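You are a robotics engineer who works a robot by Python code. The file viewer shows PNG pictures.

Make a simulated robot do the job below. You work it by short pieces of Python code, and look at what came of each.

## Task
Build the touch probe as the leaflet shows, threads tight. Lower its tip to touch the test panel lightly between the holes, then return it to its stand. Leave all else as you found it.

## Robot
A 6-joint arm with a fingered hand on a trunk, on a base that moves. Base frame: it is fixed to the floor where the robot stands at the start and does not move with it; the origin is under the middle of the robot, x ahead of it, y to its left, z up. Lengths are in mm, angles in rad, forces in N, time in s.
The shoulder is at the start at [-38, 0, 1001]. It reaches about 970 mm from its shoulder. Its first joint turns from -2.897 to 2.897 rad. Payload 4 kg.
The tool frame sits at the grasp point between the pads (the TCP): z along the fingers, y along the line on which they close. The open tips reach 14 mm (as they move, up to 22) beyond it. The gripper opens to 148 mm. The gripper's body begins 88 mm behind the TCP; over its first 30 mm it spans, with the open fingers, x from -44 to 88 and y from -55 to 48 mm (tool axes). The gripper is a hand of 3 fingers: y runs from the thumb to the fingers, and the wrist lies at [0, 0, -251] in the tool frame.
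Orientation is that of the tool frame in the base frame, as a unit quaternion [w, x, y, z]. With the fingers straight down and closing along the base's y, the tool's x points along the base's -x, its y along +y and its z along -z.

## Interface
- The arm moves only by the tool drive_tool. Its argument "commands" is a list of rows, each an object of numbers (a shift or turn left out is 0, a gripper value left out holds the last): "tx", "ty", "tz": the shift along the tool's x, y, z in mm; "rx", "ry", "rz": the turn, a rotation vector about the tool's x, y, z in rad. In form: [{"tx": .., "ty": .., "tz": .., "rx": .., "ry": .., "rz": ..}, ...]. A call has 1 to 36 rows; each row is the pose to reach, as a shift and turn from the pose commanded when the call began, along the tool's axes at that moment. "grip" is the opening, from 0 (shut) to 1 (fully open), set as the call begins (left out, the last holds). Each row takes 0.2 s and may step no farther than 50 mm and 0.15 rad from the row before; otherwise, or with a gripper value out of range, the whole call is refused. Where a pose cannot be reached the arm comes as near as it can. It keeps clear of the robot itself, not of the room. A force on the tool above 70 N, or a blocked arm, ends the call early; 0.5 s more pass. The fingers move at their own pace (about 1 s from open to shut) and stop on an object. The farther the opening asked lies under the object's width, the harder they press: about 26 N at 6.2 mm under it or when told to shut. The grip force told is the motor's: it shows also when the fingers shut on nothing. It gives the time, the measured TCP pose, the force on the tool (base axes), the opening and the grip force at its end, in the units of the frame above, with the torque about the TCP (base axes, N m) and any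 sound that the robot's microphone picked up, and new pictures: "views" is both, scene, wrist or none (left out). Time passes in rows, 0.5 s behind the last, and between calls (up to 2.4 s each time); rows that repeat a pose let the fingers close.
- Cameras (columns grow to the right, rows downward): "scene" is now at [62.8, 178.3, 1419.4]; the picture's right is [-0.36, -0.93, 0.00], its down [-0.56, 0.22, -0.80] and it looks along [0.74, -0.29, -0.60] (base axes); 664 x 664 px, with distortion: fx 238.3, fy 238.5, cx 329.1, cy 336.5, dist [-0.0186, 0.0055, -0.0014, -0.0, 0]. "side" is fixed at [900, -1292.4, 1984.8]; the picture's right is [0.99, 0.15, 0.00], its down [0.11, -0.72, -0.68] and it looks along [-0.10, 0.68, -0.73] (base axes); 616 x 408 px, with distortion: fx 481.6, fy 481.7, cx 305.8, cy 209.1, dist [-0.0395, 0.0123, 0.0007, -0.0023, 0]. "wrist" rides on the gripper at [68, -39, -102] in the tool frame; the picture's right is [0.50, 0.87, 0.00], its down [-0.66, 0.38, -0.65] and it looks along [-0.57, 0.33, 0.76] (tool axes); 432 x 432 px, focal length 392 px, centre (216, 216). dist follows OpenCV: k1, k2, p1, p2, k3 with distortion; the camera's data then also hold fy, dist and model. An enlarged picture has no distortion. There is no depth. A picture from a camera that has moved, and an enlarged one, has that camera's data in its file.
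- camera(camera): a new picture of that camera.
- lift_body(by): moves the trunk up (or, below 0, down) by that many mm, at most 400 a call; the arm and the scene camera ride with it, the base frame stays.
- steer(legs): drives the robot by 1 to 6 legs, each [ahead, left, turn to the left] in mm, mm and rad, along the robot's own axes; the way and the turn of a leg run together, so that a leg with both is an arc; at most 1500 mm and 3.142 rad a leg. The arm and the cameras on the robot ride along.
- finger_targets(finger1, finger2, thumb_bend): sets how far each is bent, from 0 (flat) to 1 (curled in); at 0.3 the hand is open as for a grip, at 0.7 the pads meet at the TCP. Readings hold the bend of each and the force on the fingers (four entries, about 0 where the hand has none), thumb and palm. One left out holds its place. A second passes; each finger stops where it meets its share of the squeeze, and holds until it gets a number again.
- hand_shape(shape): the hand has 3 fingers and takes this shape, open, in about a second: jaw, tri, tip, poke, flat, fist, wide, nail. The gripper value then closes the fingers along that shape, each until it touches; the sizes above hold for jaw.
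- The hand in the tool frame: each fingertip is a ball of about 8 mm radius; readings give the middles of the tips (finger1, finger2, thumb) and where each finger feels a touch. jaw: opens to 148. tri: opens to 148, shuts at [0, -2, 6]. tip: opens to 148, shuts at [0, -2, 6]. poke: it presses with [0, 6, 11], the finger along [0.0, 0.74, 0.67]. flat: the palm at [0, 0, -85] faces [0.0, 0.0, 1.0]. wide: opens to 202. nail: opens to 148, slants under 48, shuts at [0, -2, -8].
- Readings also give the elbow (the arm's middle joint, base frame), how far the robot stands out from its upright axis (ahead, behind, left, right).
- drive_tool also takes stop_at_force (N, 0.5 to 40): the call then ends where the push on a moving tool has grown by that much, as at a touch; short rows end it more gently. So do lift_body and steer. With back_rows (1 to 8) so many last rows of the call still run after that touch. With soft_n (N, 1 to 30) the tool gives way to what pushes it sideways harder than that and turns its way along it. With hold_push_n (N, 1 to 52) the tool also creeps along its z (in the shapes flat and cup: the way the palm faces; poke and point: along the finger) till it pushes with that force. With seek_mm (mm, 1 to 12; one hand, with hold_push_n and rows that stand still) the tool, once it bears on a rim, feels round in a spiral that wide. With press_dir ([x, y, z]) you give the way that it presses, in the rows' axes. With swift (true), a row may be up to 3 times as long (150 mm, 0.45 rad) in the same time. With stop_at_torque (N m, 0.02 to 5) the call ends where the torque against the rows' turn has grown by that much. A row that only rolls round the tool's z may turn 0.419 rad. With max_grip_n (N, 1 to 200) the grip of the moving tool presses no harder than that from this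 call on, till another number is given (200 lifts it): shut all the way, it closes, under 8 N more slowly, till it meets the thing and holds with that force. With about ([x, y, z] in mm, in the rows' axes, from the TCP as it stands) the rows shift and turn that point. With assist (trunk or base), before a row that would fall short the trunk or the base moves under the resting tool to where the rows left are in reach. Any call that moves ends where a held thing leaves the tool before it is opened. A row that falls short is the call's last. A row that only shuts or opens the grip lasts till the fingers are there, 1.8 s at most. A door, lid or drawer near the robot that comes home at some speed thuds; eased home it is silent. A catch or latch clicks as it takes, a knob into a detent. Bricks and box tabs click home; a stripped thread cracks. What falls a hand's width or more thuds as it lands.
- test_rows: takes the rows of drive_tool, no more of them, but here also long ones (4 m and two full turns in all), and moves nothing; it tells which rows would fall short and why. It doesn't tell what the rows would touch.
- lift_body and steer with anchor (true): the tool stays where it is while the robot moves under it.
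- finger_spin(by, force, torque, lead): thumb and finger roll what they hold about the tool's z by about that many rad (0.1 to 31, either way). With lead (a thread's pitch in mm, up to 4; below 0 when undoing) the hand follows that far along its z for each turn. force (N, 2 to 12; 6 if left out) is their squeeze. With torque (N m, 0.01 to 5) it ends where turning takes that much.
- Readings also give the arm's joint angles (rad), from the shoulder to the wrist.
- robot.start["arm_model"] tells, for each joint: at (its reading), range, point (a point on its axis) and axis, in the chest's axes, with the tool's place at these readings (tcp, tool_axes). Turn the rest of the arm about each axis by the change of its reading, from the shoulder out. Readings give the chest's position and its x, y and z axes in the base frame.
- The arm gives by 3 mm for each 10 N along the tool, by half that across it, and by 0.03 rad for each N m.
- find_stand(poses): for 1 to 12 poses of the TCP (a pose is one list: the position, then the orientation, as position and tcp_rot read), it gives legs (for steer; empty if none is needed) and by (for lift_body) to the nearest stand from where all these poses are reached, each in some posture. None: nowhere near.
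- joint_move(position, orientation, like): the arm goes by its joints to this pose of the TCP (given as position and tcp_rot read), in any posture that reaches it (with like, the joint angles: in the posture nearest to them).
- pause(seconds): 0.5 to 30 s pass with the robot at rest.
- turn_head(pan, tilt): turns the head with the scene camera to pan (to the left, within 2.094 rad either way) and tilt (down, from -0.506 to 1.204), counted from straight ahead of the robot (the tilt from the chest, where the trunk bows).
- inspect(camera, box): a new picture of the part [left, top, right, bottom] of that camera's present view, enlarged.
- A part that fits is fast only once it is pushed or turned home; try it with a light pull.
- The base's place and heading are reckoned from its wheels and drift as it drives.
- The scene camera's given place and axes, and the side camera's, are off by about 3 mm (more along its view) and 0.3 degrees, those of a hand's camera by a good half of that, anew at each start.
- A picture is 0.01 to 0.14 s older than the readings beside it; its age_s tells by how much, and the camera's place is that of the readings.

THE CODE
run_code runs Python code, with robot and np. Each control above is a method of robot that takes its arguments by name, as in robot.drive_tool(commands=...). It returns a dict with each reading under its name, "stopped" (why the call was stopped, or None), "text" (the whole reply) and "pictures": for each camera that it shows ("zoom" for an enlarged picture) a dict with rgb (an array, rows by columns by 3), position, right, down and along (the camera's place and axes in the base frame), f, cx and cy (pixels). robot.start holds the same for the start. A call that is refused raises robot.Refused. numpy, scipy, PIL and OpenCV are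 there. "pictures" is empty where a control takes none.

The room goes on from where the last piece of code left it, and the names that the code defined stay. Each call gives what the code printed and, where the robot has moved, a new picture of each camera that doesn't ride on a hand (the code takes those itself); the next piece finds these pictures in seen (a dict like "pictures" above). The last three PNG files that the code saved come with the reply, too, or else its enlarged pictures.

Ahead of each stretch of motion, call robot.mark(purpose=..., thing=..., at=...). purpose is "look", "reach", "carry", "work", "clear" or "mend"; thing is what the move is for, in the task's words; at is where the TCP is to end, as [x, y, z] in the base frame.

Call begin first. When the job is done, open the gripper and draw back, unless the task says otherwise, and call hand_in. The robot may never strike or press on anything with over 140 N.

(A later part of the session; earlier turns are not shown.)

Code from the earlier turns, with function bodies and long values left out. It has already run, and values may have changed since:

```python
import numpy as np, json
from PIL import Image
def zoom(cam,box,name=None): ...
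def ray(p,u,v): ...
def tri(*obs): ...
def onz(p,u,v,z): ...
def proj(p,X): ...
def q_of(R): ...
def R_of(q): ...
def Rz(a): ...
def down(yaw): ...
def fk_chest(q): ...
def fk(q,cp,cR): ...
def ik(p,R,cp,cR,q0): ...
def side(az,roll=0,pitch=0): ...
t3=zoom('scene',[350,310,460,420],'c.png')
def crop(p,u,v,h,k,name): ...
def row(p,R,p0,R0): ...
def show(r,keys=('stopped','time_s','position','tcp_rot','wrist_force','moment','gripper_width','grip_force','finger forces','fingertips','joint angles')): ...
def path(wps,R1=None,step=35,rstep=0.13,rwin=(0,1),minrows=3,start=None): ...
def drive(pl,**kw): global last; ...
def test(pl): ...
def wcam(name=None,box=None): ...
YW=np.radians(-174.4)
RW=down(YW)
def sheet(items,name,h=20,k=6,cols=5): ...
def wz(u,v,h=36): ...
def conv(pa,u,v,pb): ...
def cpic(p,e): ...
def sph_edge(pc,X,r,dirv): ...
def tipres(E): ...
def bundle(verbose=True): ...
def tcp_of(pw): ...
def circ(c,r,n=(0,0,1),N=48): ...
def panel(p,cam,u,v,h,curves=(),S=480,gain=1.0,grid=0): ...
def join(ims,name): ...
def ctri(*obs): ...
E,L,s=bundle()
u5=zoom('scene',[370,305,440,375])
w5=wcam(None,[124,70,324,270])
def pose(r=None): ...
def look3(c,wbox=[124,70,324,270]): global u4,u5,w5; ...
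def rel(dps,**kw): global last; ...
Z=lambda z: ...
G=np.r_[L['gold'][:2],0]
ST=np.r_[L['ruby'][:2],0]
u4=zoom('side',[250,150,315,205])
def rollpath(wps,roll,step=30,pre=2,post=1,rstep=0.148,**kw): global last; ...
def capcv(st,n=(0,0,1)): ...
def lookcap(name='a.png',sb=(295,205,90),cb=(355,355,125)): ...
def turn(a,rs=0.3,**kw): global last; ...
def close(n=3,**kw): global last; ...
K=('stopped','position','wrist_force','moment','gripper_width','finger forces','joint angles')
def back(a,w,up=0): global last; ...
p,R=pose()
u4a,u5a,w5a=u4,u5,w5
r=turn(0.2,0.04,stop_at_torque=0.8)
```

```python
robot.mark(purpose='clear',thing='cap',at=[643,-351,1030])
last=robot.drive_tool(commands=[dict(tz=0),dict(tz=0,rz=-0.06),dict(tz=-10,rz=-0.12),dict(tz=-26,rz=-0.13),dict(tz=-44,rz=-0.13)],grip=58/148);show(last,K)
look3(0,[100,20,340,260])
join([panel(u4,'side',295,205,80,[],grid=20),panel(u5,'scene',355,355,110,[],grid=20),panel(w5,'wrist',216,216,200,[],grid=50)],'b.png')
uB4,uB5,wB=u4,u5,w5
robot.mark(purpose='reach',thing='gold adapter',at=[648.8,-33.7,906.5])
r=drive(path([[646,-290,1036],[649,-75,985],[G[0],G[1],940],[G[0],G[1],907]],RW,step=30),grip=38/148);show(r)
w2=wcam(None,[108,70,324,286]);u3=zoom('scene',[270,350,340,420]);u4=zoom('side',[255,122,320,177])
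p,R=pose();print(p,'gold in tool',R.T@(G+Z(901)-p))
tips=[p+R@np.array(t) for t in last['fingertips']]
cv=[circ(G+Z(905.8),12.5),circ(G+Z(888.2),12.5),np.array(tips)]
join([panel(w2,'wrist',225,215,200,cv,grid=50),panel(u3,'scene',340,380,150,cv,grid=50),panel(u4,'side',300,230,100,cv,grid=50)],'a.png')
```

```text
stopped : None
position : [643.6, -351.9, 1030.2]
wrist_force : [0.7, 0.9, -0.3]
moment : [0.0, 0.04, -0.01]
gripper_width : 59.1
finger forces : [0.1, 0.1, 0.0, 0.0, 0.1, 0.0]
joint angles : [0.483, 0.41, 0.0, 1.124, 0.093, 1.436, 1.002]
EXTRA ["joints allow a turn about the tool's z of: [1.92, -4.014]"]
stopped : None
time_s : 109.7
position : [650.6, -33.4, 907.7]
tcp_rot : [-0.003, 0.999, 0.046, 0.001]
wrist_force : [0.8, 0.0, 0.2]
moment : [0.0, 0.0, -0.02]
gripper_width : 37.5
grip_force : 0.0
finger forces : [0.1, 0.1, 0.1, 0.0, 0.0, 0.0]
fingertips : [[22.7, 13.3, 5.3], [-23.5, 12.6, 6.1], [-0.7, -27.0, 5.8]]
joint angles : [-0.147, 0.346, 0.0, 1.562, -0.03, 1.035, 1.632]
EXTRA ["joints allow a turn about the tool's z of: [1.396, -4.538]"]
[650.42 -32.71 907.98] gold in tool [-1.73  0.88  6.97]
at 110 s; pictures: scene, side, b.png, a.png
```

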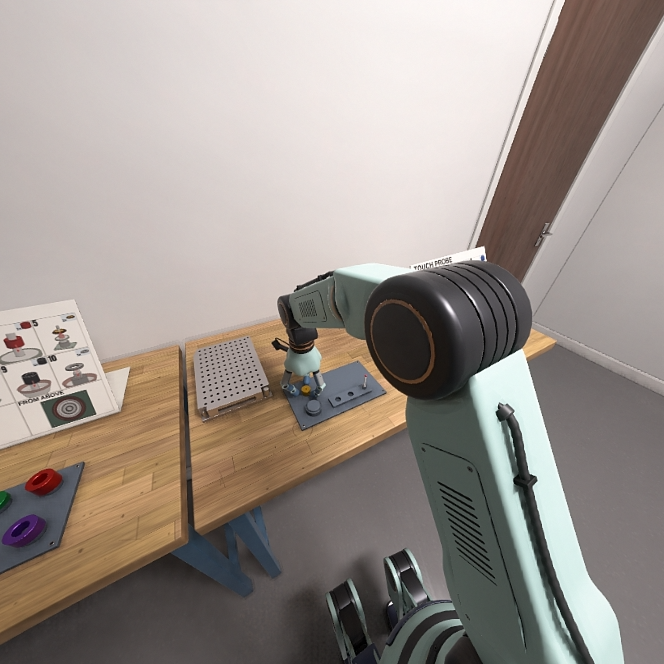

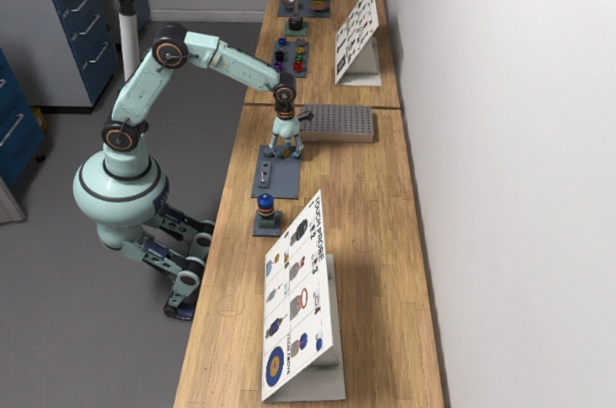

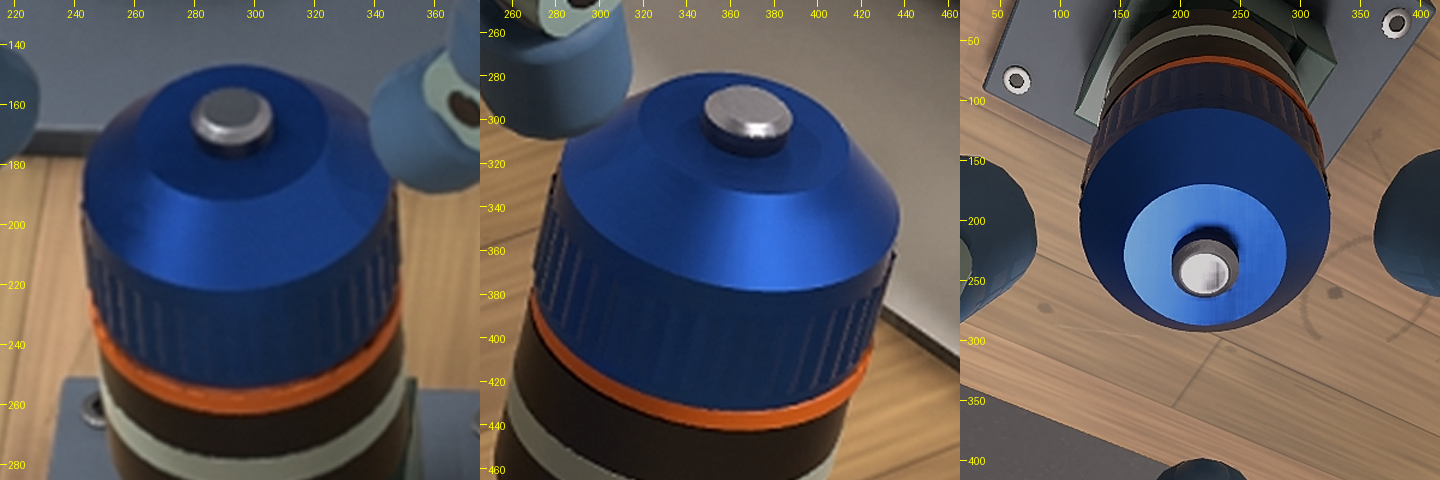

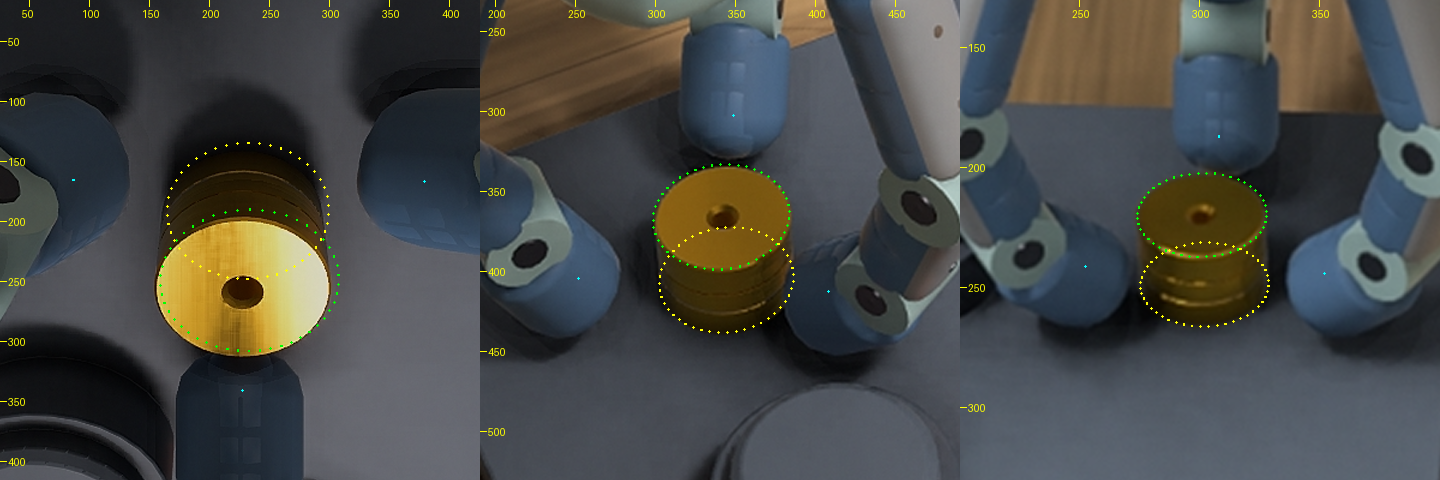

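```python
SB,e=ctri(('side',uB4,292.5,161.5),('scene',uB5,368,293));print('stud',SB,e)
r=rel([[-1.3,-1.0,-1.6]]*5,grip=0,max_grip_n=7.5);show(r,K+('fingertips',))
assert min(np.array(last['finger forces'])[[0,1,4]])>1.5
wg0=wcam(None,[108,70,324,286])
robot.mark(purpose='carry',thing='gold adapter',at=[SB[0],SB[1],1022])
p,R=pose()
r=rollpath([p+[0,0,40],[648,-110,1010],[645,-295,1052],[SB[0],SB[1],1043],[SB[0],SB[1],1032]],-3.72,max_grip_n=10);show(r)
def look3(c,wbox=[124,70,324,270],sb=[235,160,300,225],cb=[375,295,445,365]):
    global w5,u4,u5
    w5=wcam(None,wbox);u4=zoom('side',sb);u5=zoom('scene',cb)
look3(0,[108,70,324,286])
join([panel(u4,'side',290,185,70,[],grid=20),panel(u5,'scene',335,335,90,[],grid=20),panel(w5,'wrist',225,215,200,[],grid=50)],'a.png')
Image.fromarray(wg0['rgb']).save('b.png')
```

```text
stud [ 643.6 -351.5 1006. ] [0. 0.]
stopped : None
position : [649.0, -34.1, 906.7]
wrist_force : [-0.6, 0.3, -0.2]
moment : [-0.01, 0.0, 0.02]
gripper_width : 22.4
finger forces : [6.6, 6.4, 0.0, 0.0, 6.1, 0.1]
joint angles : [-0.143, 0.344, 0.0, 1.573, -0.028, 1.028, 1.628]
fingertips : [[13.8, 7.7, 6.2], [-16.2, 8.0, 6.3], [0.6, -18.9, 5.4]]
EXTRA ['mean force: [0.11, 0.12, 0.29]', 'touch: [[8.6, 5.4, 6.6], [-10.3, 6.0, 6.3], [0.5, -13.3, 5.8]]', "joints allow a turn about the tool's z of: [1.396, -4.538]"]
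stopped : None
time_s : 117.6
position : [645.2, -352.8, 1031.9]
tcp_rot : [0.001, -0.329, 0.944, -0.001]
wrist_force : [-0.5, -0.1, 0.2]
moment : [0.01, -0.05, -0.01]
gripper_width : 22.0
grip_force : 10.5
finger forces : [8.0, 8.4, 0.0, 0.0, 8.8, 0.0]
fingertips : [[14.6, 7.7, 5.0], [-15.3, 8.9, 5.9], [0.4, -18.0, 5.1]]
joint angles : [0.483, 0.41, 0.0, 1.115, 0.093, 1.438, -2.731]
EXTRA ['touch: [[10.2, 4.5, 7.6], [-10.8, 6.0, 5.5], [-0.1, -12.8, 6.1]]', "joints allow a turn about the tool's z of: [5.76, -0.175]"]
at 118 s; pictures: scene, side, a.png, b.png
```

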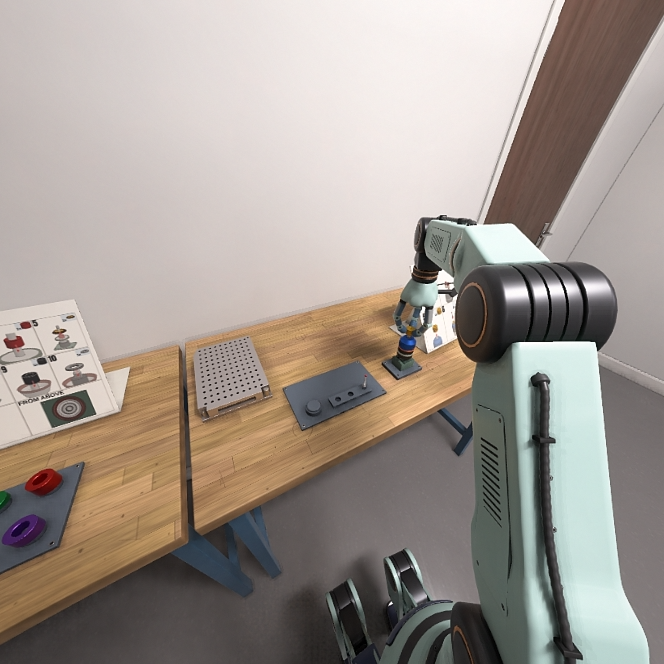

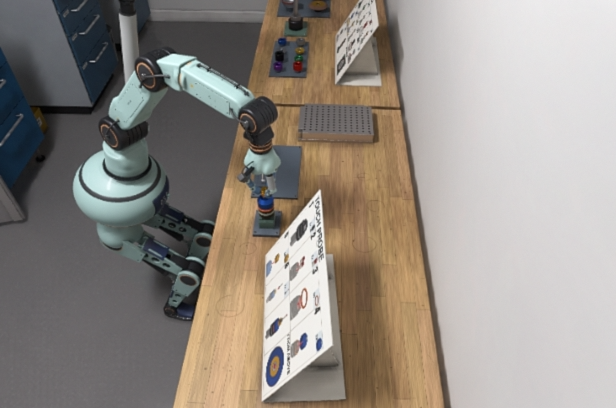

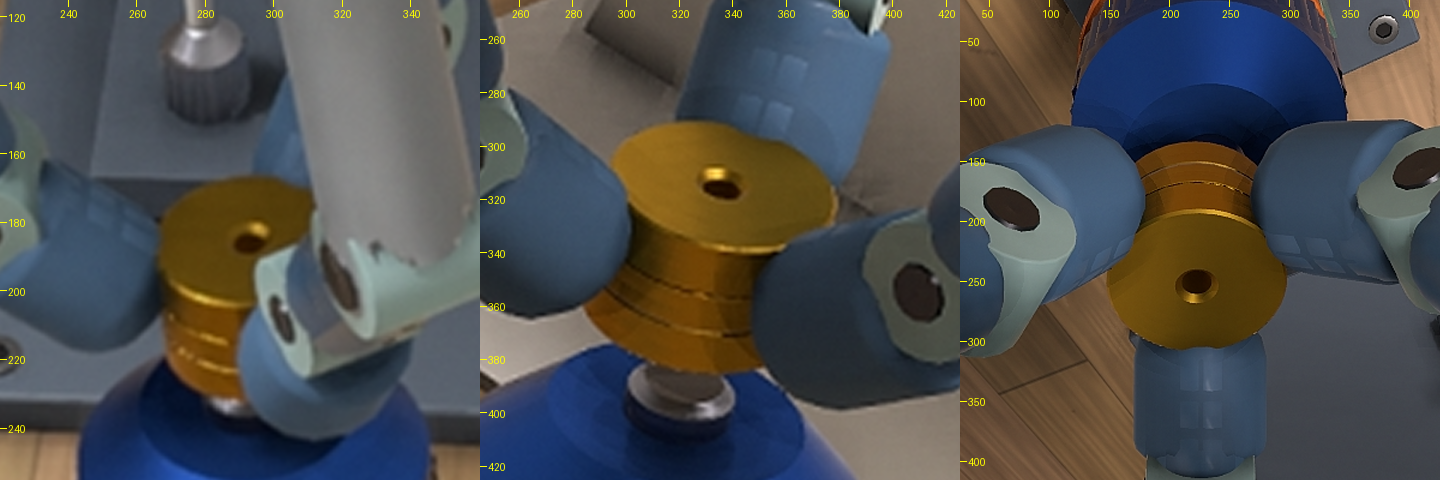

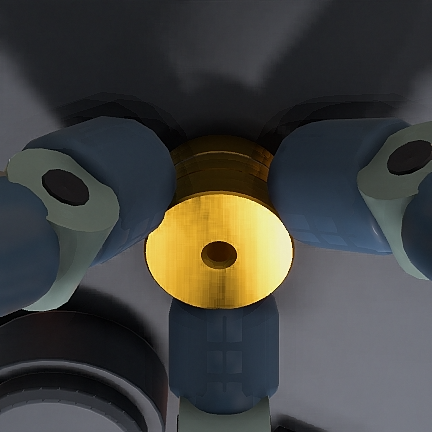

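```python
gt,e=ctri(('side',u4,293.7,183.5),('scene',u5,335,313.5));print(gt,e,'to stud',SB-gt)
p,R=pose();print('tcp',p,'gold top in tool',R.T@(gt-p),'z axis',R[:,2]*1000)
def goldcv(gt,n=(0,0,1)):
    n=np.array(n,float);return [circ(gt-0.3*n,12.4,n),circ(gt-17.8*n,12.4,n)]
cv=goldcv(gt)+[circ(SB-Z(1.1),6)]
join([panel(u4,'side',292,200,50,cv,S=480),panel(u5,'scene',332,350,70,cv,S=480),panel(w5,'wrist',225,215,110,cv,S=480)],'a.png')
```

```text
[ 645.8 -351.6 1032.6] [0.1 0.1] to stud [ -2.2   0.1 -26.6]
tcp [ 645.71 -352.77 1032.56] gold top in tool [-0.8   0.86 -0.04] z axis [    2.34    -0.23 -1000.  ]
at 118 s; pictures: a.png
```

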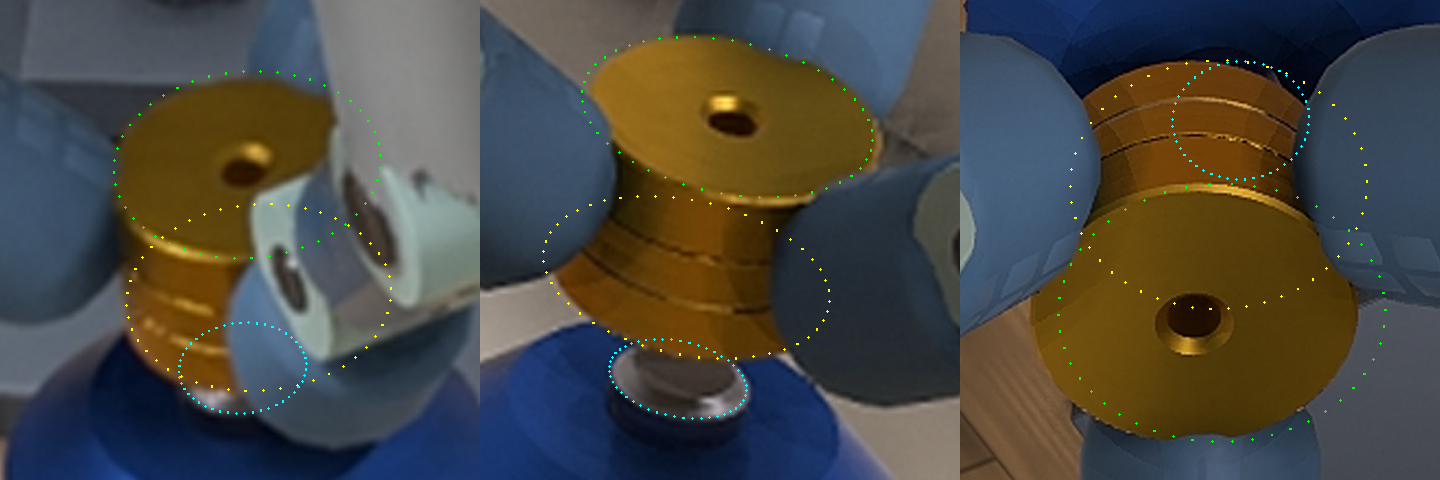

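```python
r=rel([[-1.3,0.4,-2],[-2.1,0.6,-4],[-2.1,0.6,-5.5]]+[[-2.1,0.6,-z] for z in np.arange(6.5,13.6,1.0)],stop_at_force=3);show(r,K+('fingertips',))
look3(0,[108,70,324,286])
gt=np.r_[SB[:2],SB[2]+16]
cv=goldcv(gt)
join([panel(u4,'side',292,215,50,cv,S=480,grid=10),panel(u5,'scene',325,370,70,cv,S=480,grid=20),panel(w5,'wrist',225,185,140,[],S=480,grid=50)],'a.png')
```

```text
stopped : None
position : [641.9, -351.5, 1020.4]
wrist_force : [-0.5, 0.0, 1.6]
moment : [0.01, -0.01, -0.02]
gripper_width : 21.1
finger forces : [5.8, 6.4, 0.0, 0.1, 6.2, 0.0]
joint angles : [0.482, 0.403, 0.0, 1.164, 0.093, 1.396, -2.733]
fingertips : [[14.2, 8.9, 5.7], [-16.4, 8.0, 6.3], [0.3, -18.9, 5.1]]
EXTRA ['touch: [[10.0, 4.2, 7.1], [-10.4, 4.8, 7.7], [-0.7, -12.4, 6.6]]', "joints allow a turn about the tool's z of: [5.76, -0.175]"]
at 120 s; pictures: scene, side, a.png
```

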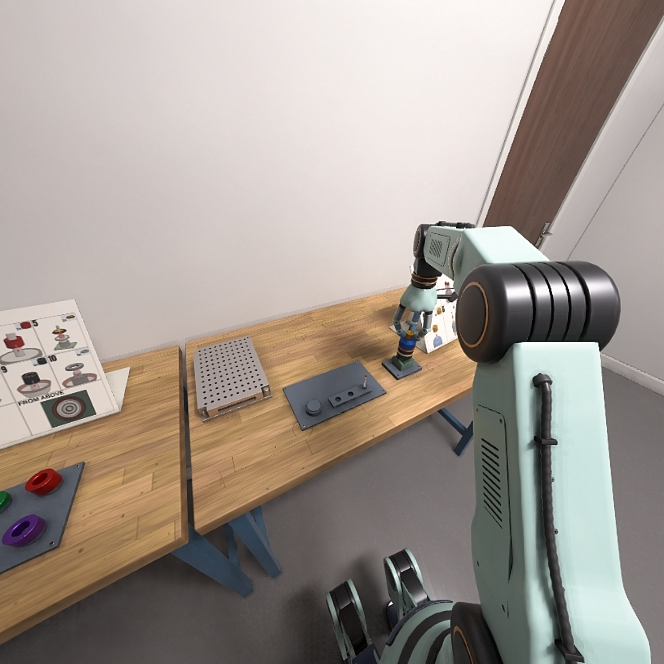

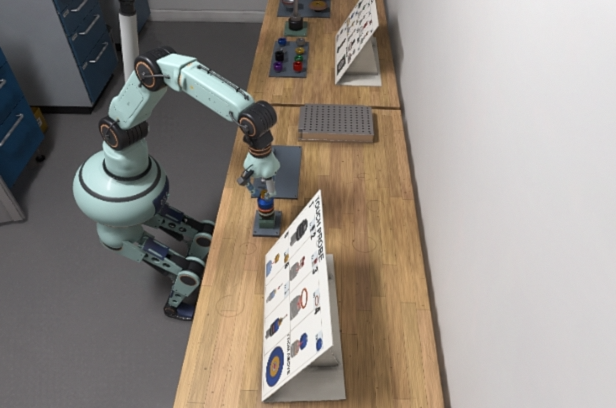

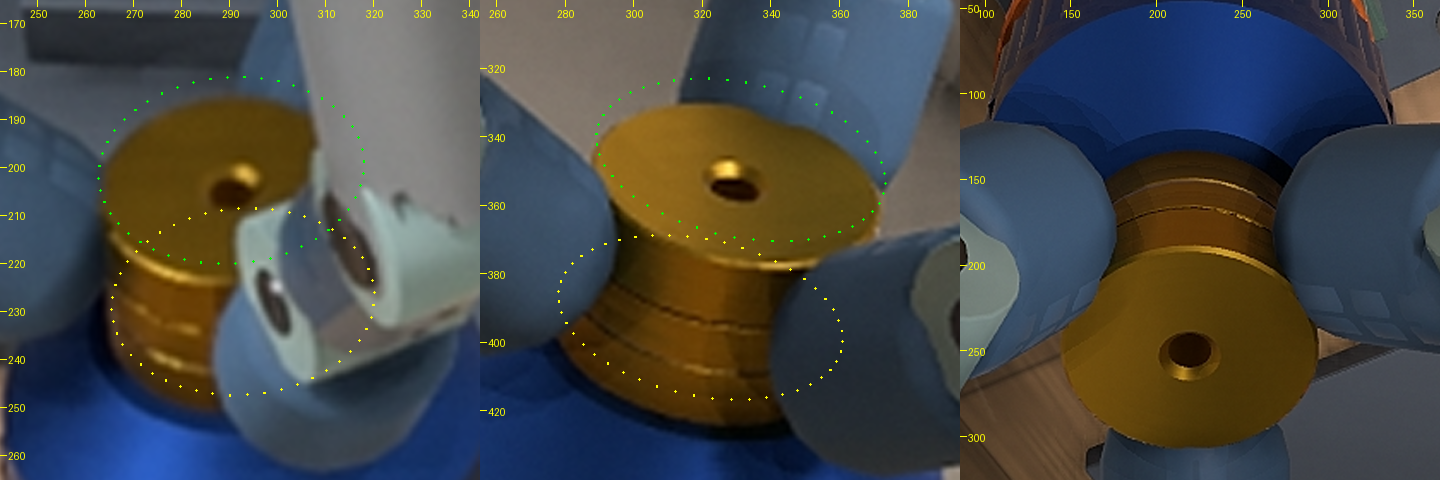

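```python
gt,e=ctri(('side',u4,291,204.3),('scene',u5,328.5,353));print(gt,e,'over stud',gt-SB)
cv=goldcv(gt)+[circ(SB-Z(4.6),14.3)]
join([panel(u4,'side',288,232,40,cv,S=640,gain=1.4),panel(u5,'scene',322,392,55,cv,S=640,gain=1.4)],'a.png')
wz1=wcam(None,[184,110,256,182]);join([panel(wz1,'wrist',216,216,216,[],S=640,gain=1.8),panel(t3,'scene',520,140,60,[],S=640)],'b.png')
```

```text
[ 643.8 -351.4 1019.1] [0.1 0.1] over stud [ 0.2  0.1 13.1]
at 120 s; pictures: a.png, b.png
```

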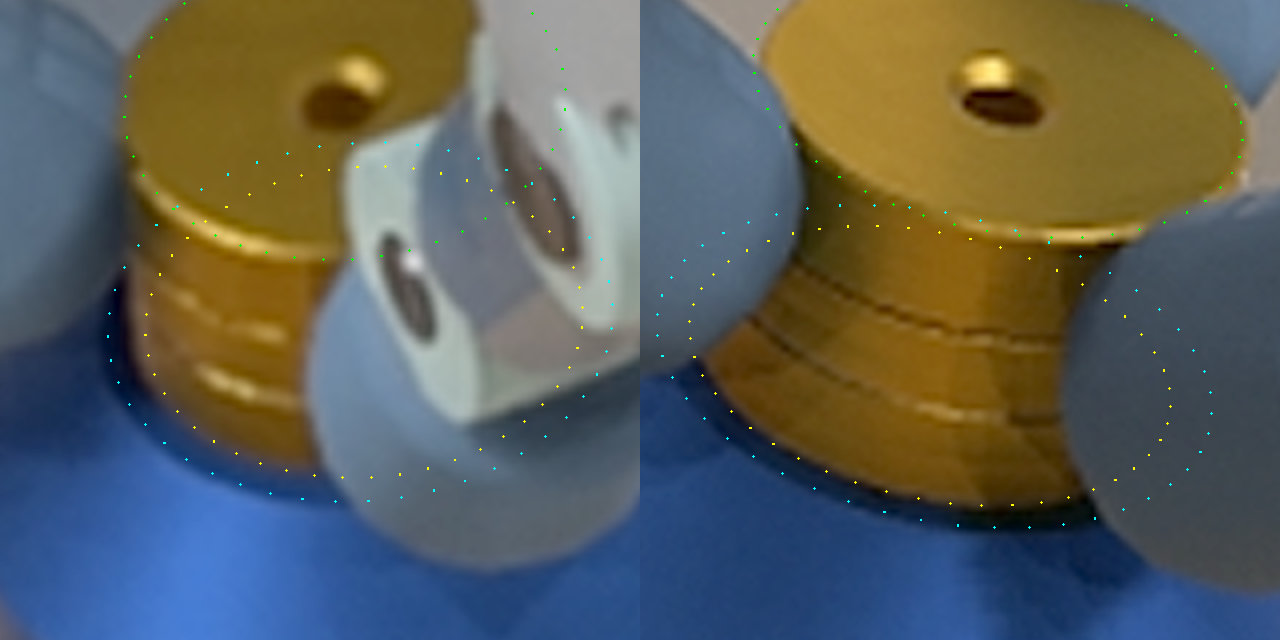

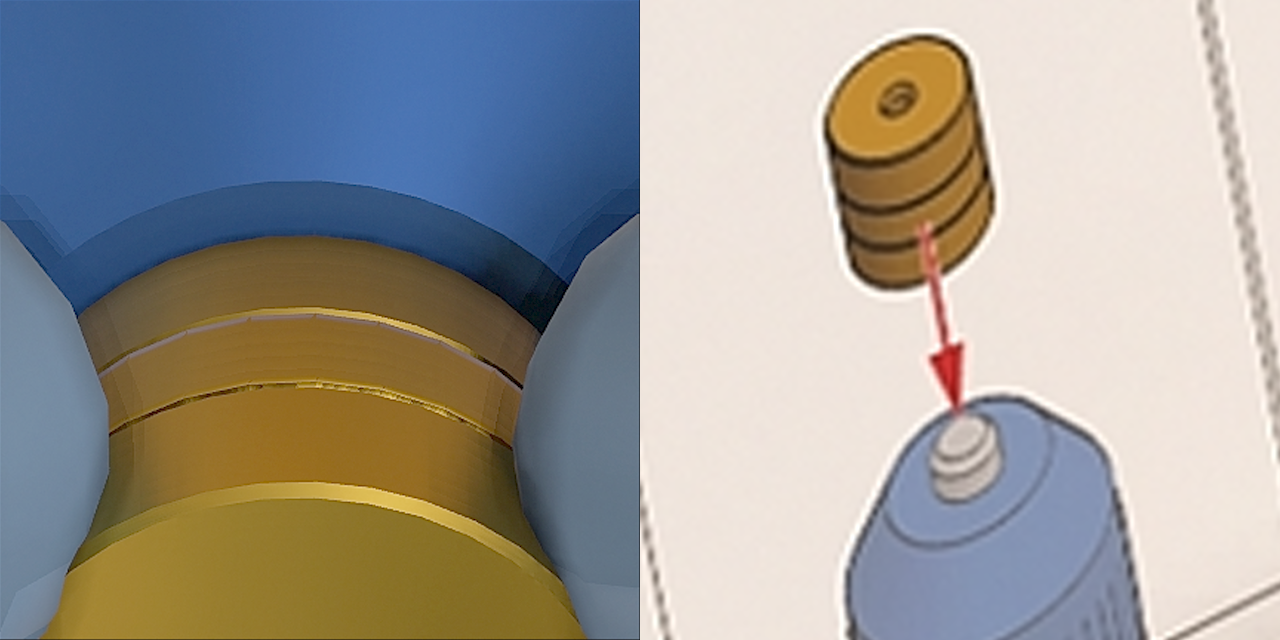

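```python
robot.mark(purpose='work',thing='gold adapter',at=[SB[0],SB[1],1019])
last=robot.drive_tool(commands=[dict(tz=0.0)]*6,hold_push_n=8);show(last,K+('fingertips',))
look3(0,[108,70,324,286])
cv=goldcv(gt)+[circ(SB-Z(4.6),14.3)]
join([panel(u4,'side',288,222,45,cv,S=640,gain=1.4),panel(u5,'scene',322,382,60,cv,S=640,gain=1.4)],'a.png')
```

```text
stopped : None
position : [641.7, -350.7, 1018.3]
wrist_force : [0.4, 0.3, 6.4]
moment : [0.0, -0.04, -0.02]
gripper_width : 22.5
finger forces : [9.5, 10.3, 0.0, 0.0, 10.2, 0.0]
joint angles : [0.482, 0.403, 0.0, 1.171, 0.093, 1.388, -2.733]
fingertips : [[14.2, 8.9, 5.7], [-14.9, 9.0, 4.7], [0.3, -18.9, 5.1]]
EXTRA ['mean force: [0.46, -0.37, 6.1]', 'touch: [[9.8, 4.4, 5.5], [-11.0, 5.7, 5.6], [-0.1, -13.6, 6.1]]', "joints allow a turn about the tool's z of: [5.76, -0.175]", 'heard: snap']
at 121 s; pictures: scene, side, a.png
```

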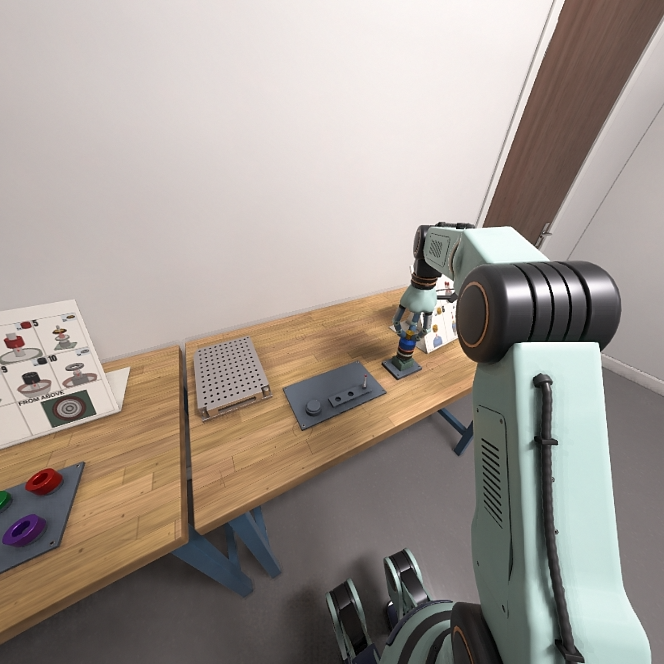

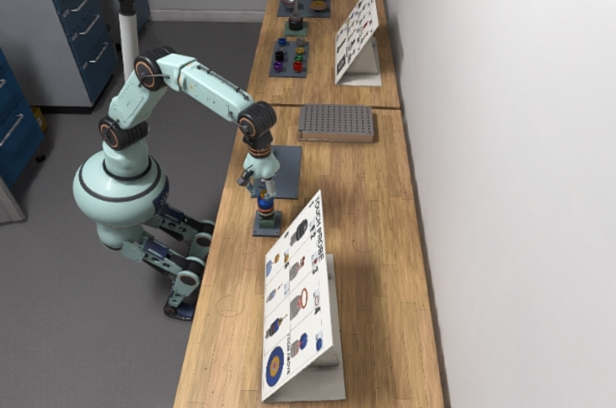

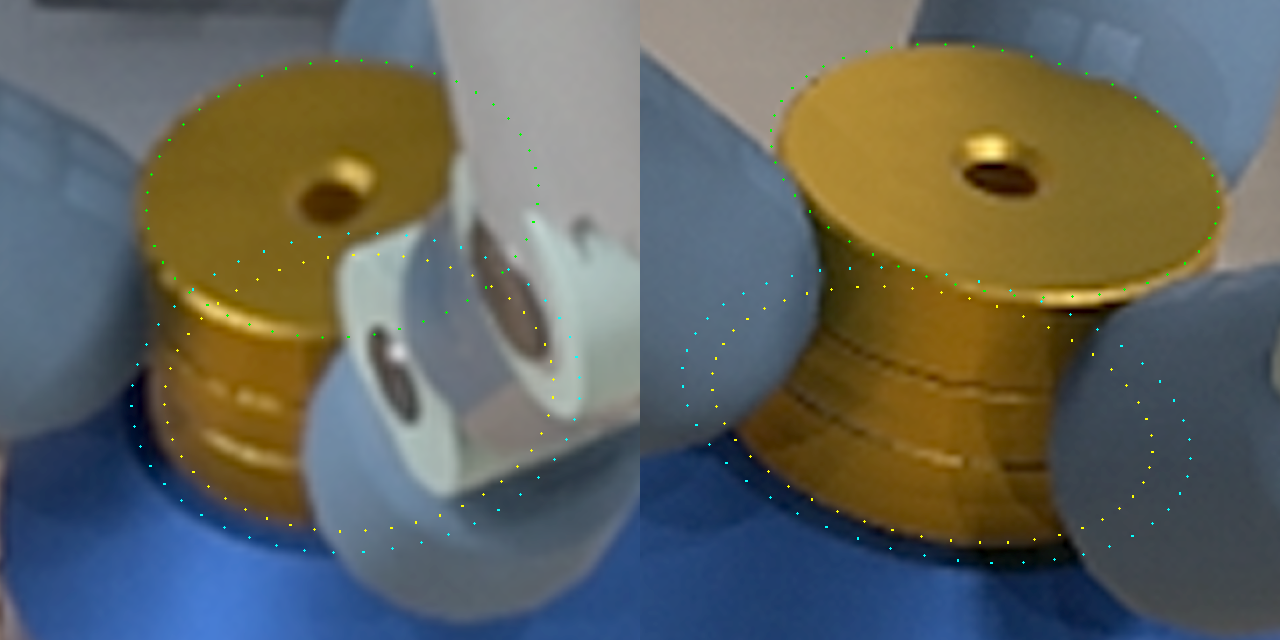

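```python
robot.mark(purpose='clear',thing='gold adapter',at=[SB[0],SB[1],1045])
r=rel([[0,0,1.5],[0,0,2],[0,0,12],[0,0,27]],grip=34/148);show(r,K[:2])
look3(0,[108,40,324,256]);uG4,uG5,wG=u4,u5,w5
join([panel(u4,'side',292,215,50,[],S=480,grid=10),panel(u5,'scene',325,370,70,[],S=480,grid=20),panel(w5,'wrist',225,185,140,[],S=480,grid=50)],'b.png')
RS=down(YW+3.72)
robot.mark(purpose='reach',thing='stylus',at=[ST[0],ST[1],912.5])
r=drive(path([[632,-312,1048],[602,-205,1010],[ST[0],ST[1],970],[ST[0],ST[1],913.5]],RS,step=24),grip=28/148);show(r)
w2=wcam(None,[108,90,324,306]);u3=zoom('scene',[330,345,400,415]);u4=zoom('side',[235,150,300,205])
p,R=pose();print(p,'stylus in tool',R.T@(ST+Z(906.5)-p))
tips=[p+R@np.array(t) for t in last['fingertips']]
cv=[circ(ST+Z(909),6.5),circ(ST+Z(897),6.5),np.array(tips)]
join([panel(w2,'wrist',225,215,200,cv,grid=50,gain=1.4),panel(u3,'scene',335,370,150,cv,grid=50),panel(u4,'side',295,235,100,cv,grid=50)],'a.png')
```

```text
stopped : None
position : [643.4, -351.0, 1041.8]
EXTRA ["joints allow a turn about the tool's z of: [5.76, -0.175]"]
stopped : None
time_s : 126.1
position : [596.7, -191.7, 914.3]
tcp_rot : [0.0, -0.332, 0.943, 0.003]
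wrist_force : [0.7, -0.5, -0.7]
moment : [0.02, -0.01, -0.02]
gripper_width : 28.1
grip_force : 0.1
finger forces : [0.1, 0.1, 0.1, 0.0, 0.0, 0.0]
fingertips : [[18.8, 10.3, 6.4], [-19.2, 10.9, 5.3], [-0.3, -21.9, 5.9]]
joint angles : [0.19, 0.218, 0.0, 1.758, 0.051, 0.974, -2.466]
EXTRA ["joints allow a turn about the tool's z of: [5.411, -0.524]"]
[ 596.45 -191.15  914.61] stylus in tool [-1.65  0.08  8.11]
at 126 s; pictures: scene, side, b.png, a.png
```

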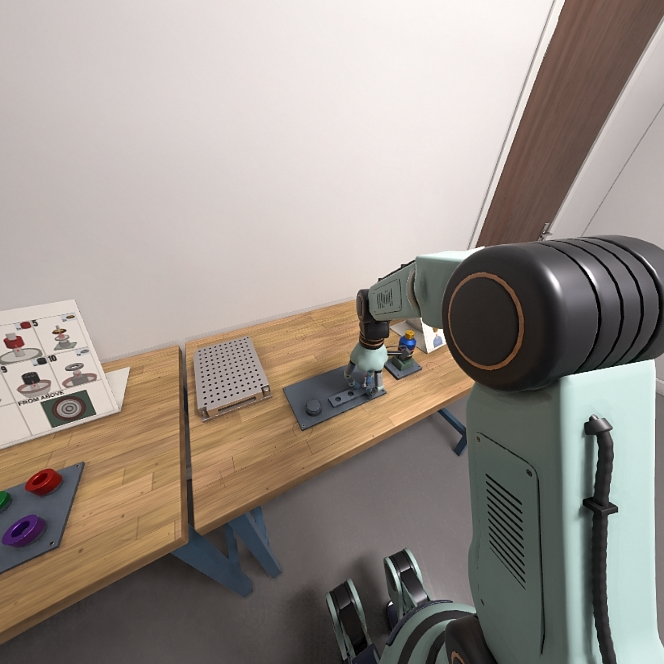

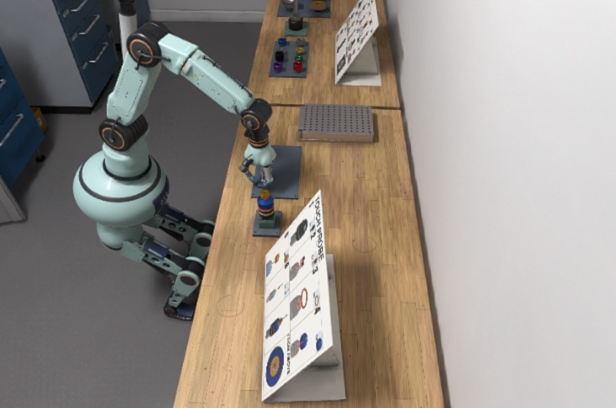

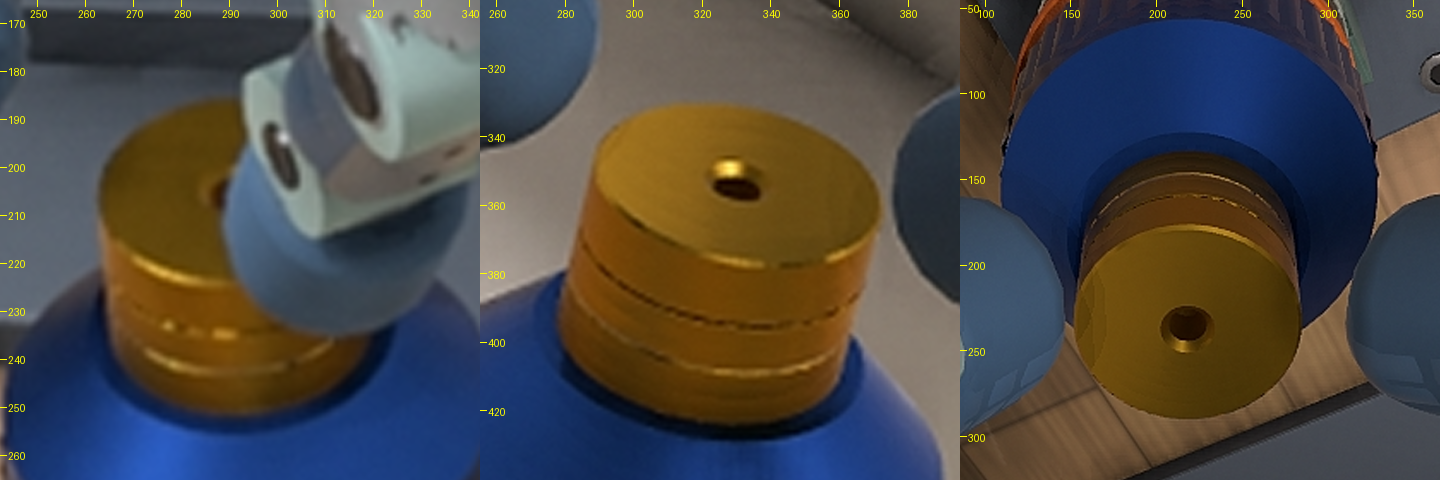

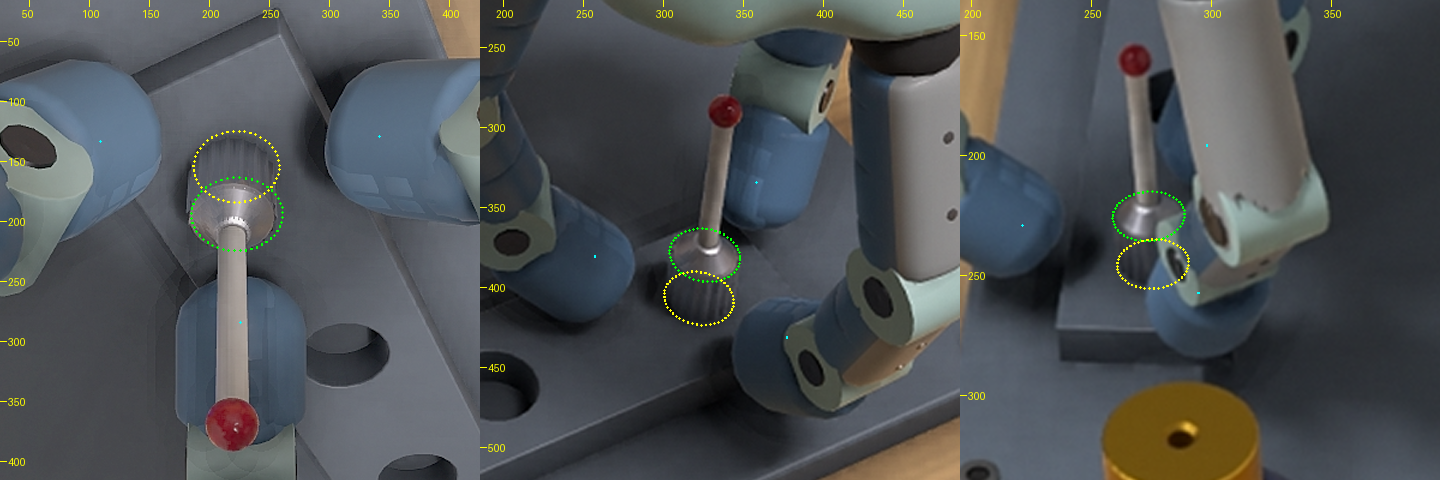

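```python
last=robot.drive_tool(commands=[dict(tx=-1.2,ty=-0.1,tz=1.2),dict(tx=-2.0,ty=-0.2,tz=2.2)])
w2=wcam(None,[108,90,324,306]);print(pose()[0])
r=close(5,max_grip_n=7);show(r,K+('fingertips',))
w3=wcam(None,[108,90,324,306]);u3=zoom('scene',[330,345,400,415]);u4=zoom('side',[235,150,300,205])
cv=[circ(ST+Z(909),6.5),circ(ST+Z(897),6.5),L['ruby']]
join([panel(w2,'wrist',225,215,216,[],grid=50,gain=1.4),panel(w3,'wrist',225,215,216,[],grid=50,gain=1.4)],'a.png')
join([panel(u3,'scene',335,360,100,cv,grid=20),panel(u4,'side',275,205,70,cv,grid=20)],'b.png')
```

```text
[ 598.07 -188.23  913.07]
stopped : None
position : [598.2, -188.5, 913.6]
wrist_force : [-0.2, -0.3, 0.6]
moment : [-0.01, -0.02, 0.02]
gripper_width : 6.2
finger forces : [6.2, 4.2, 0.1, 0.0, 6.4, 0.0]
joint angles : [0.185, 0.225, 0.0, 1.752, 0.049, 0.972, -2.461]
fingertips : [[10.4, 7.3, 5.7], [-9.3, 6.8, 6.5], [-0.2, -11.1, 5.8]]
EXTRA ['mean force: [0.04, -0.41, 0.2]', 'touch: [[5.4, 3.9, 5.5], [-3.6, 2.2, 6.3], [0.8, -4.4, 6.1]]', "joints allow a turn about the tool's z of: [5.411, -0.524]"]
at 129 s; pictures: scene, side, a.png, b.png
```

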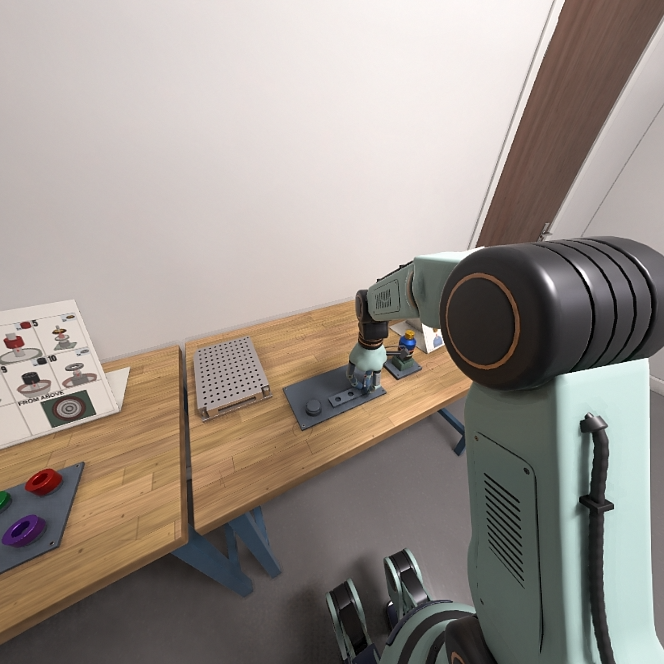

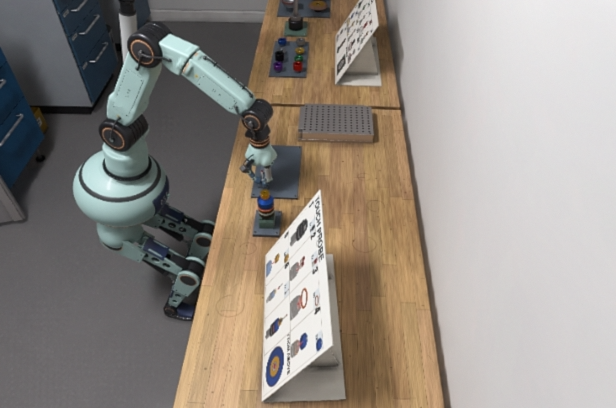

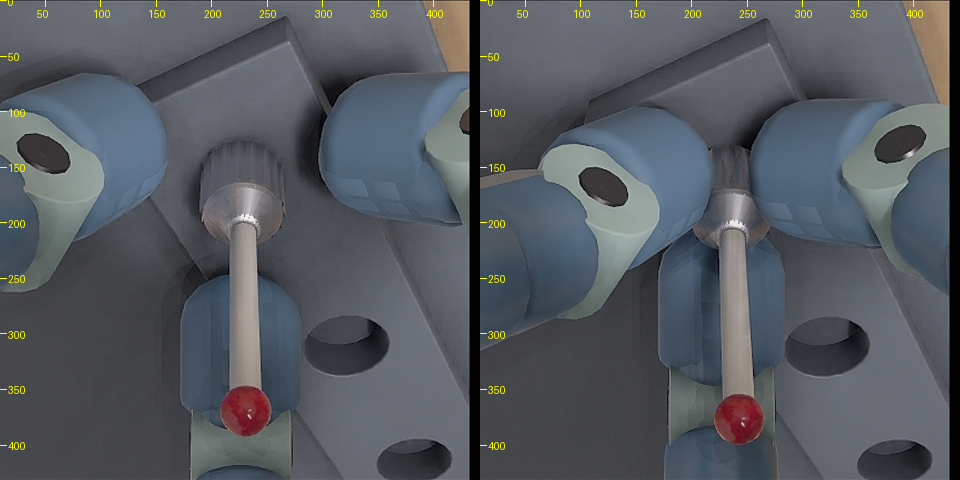

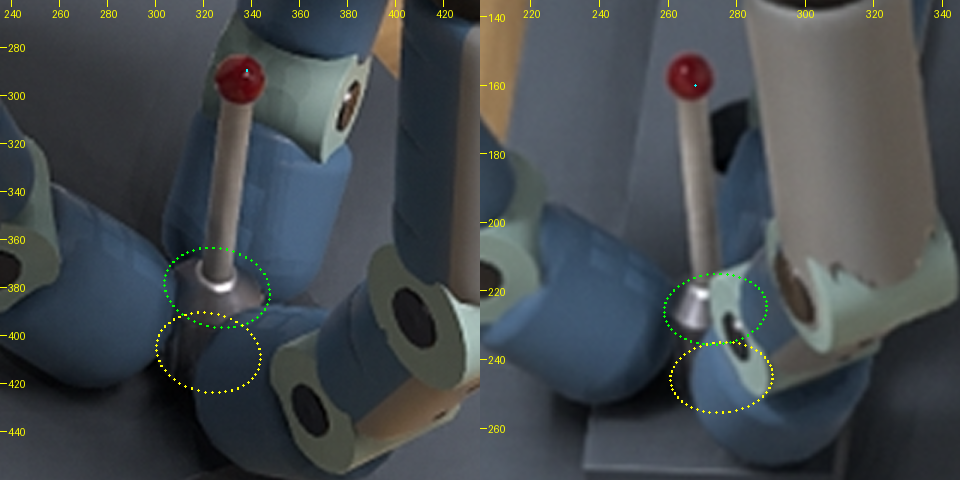

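```python
GT,e=ctri(('side',uG4,290.5,204.5),('scene',uG5,329.3,352.7));print(GT,e)
robot.mark(purpose='carry',thing='stylus',at=[GT[0],GT[1],1038])
r=rel([[0,0,2],[0,0,6],[0,0,11]],stop_at_force=5);show(r,K)
assert r['stopped'] is None
p,R=pose()
r=drive(path([p+[0,0,35],[606,-222,1030],[634,-318,1066],[GT[0]-0.5,GT[1]-0.3,1060],[GT[0]-0.5,GT[1]-0.3,1048]],RS,step=26));show(r)
look3(0,[108,90,324,306],sb=[235,150,300,215],cb=[378,285,448,355])
join([panel(u4,'side',290,195,90,[],grid=20,S=660),panel(u5,'scene',325,335,120,[],grid=20,S=660)],'a.png')
join([panel(w5,'wrist',216,216,216,[],grid=50,S=660,gain=1.3)],'b.png')
```

```text
[ 643.7 -351.5 1019.2] [0.1 0.1]
stopped : None
position : [598.6, -188.9, 924.2]
wrist_force : [-0.6, -0.4, -0.6]
moment : [0.02, -0.01, -0.02]
gripper_width : 6.6
finger forces : [7.4, 5.8, 0.0, 0.0, 7.2, 0.0]
joint angles : [0.187, 0.209, 0.0, 1.74, 0.049, 0.997, -2.463]
EXTRA ['touch: [[6.1, 4.4, 6.2], [-3.7, 3.2, 6.1], [0.4, -5.1, 6.5]]', "joints allow a turn about the tool's z of: [5.411, -0.524]"]
stopped : None
time_s : 133.3
position : [643.2, -352.4, 1045.2]
tcp_rot : [-0.003, -0.333, 0.943, 0.001]
wrist_force : [-0.3, -1.1, 0.9]
moment : [0.01, 0.0, 0.0]
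gripper_width : 6.6
grip_force : 7.0
finger forces : [7.4, 5.8, 0.0, 0.0, 7.1, 0.0]
fingertips : [[10.8, 6.2, 6.1], [-8.8, 4.9, 4.8], [-0.2, -11.1, 5.8]]
joint angles : [0.485, 0.412, 0.0, 1.072, 0.089, 1.487, -2.738]
EXTRA ['touch: [[5.8, 4.0, 5.5], [-4.3, 3.1, 5.9], [1.6, -5.2, 5.8]]', "joints allow a turn about the tool's z of: [5.76, -0.175]"]
at 133 s; pictures: scene, side, a.png, b.png
```

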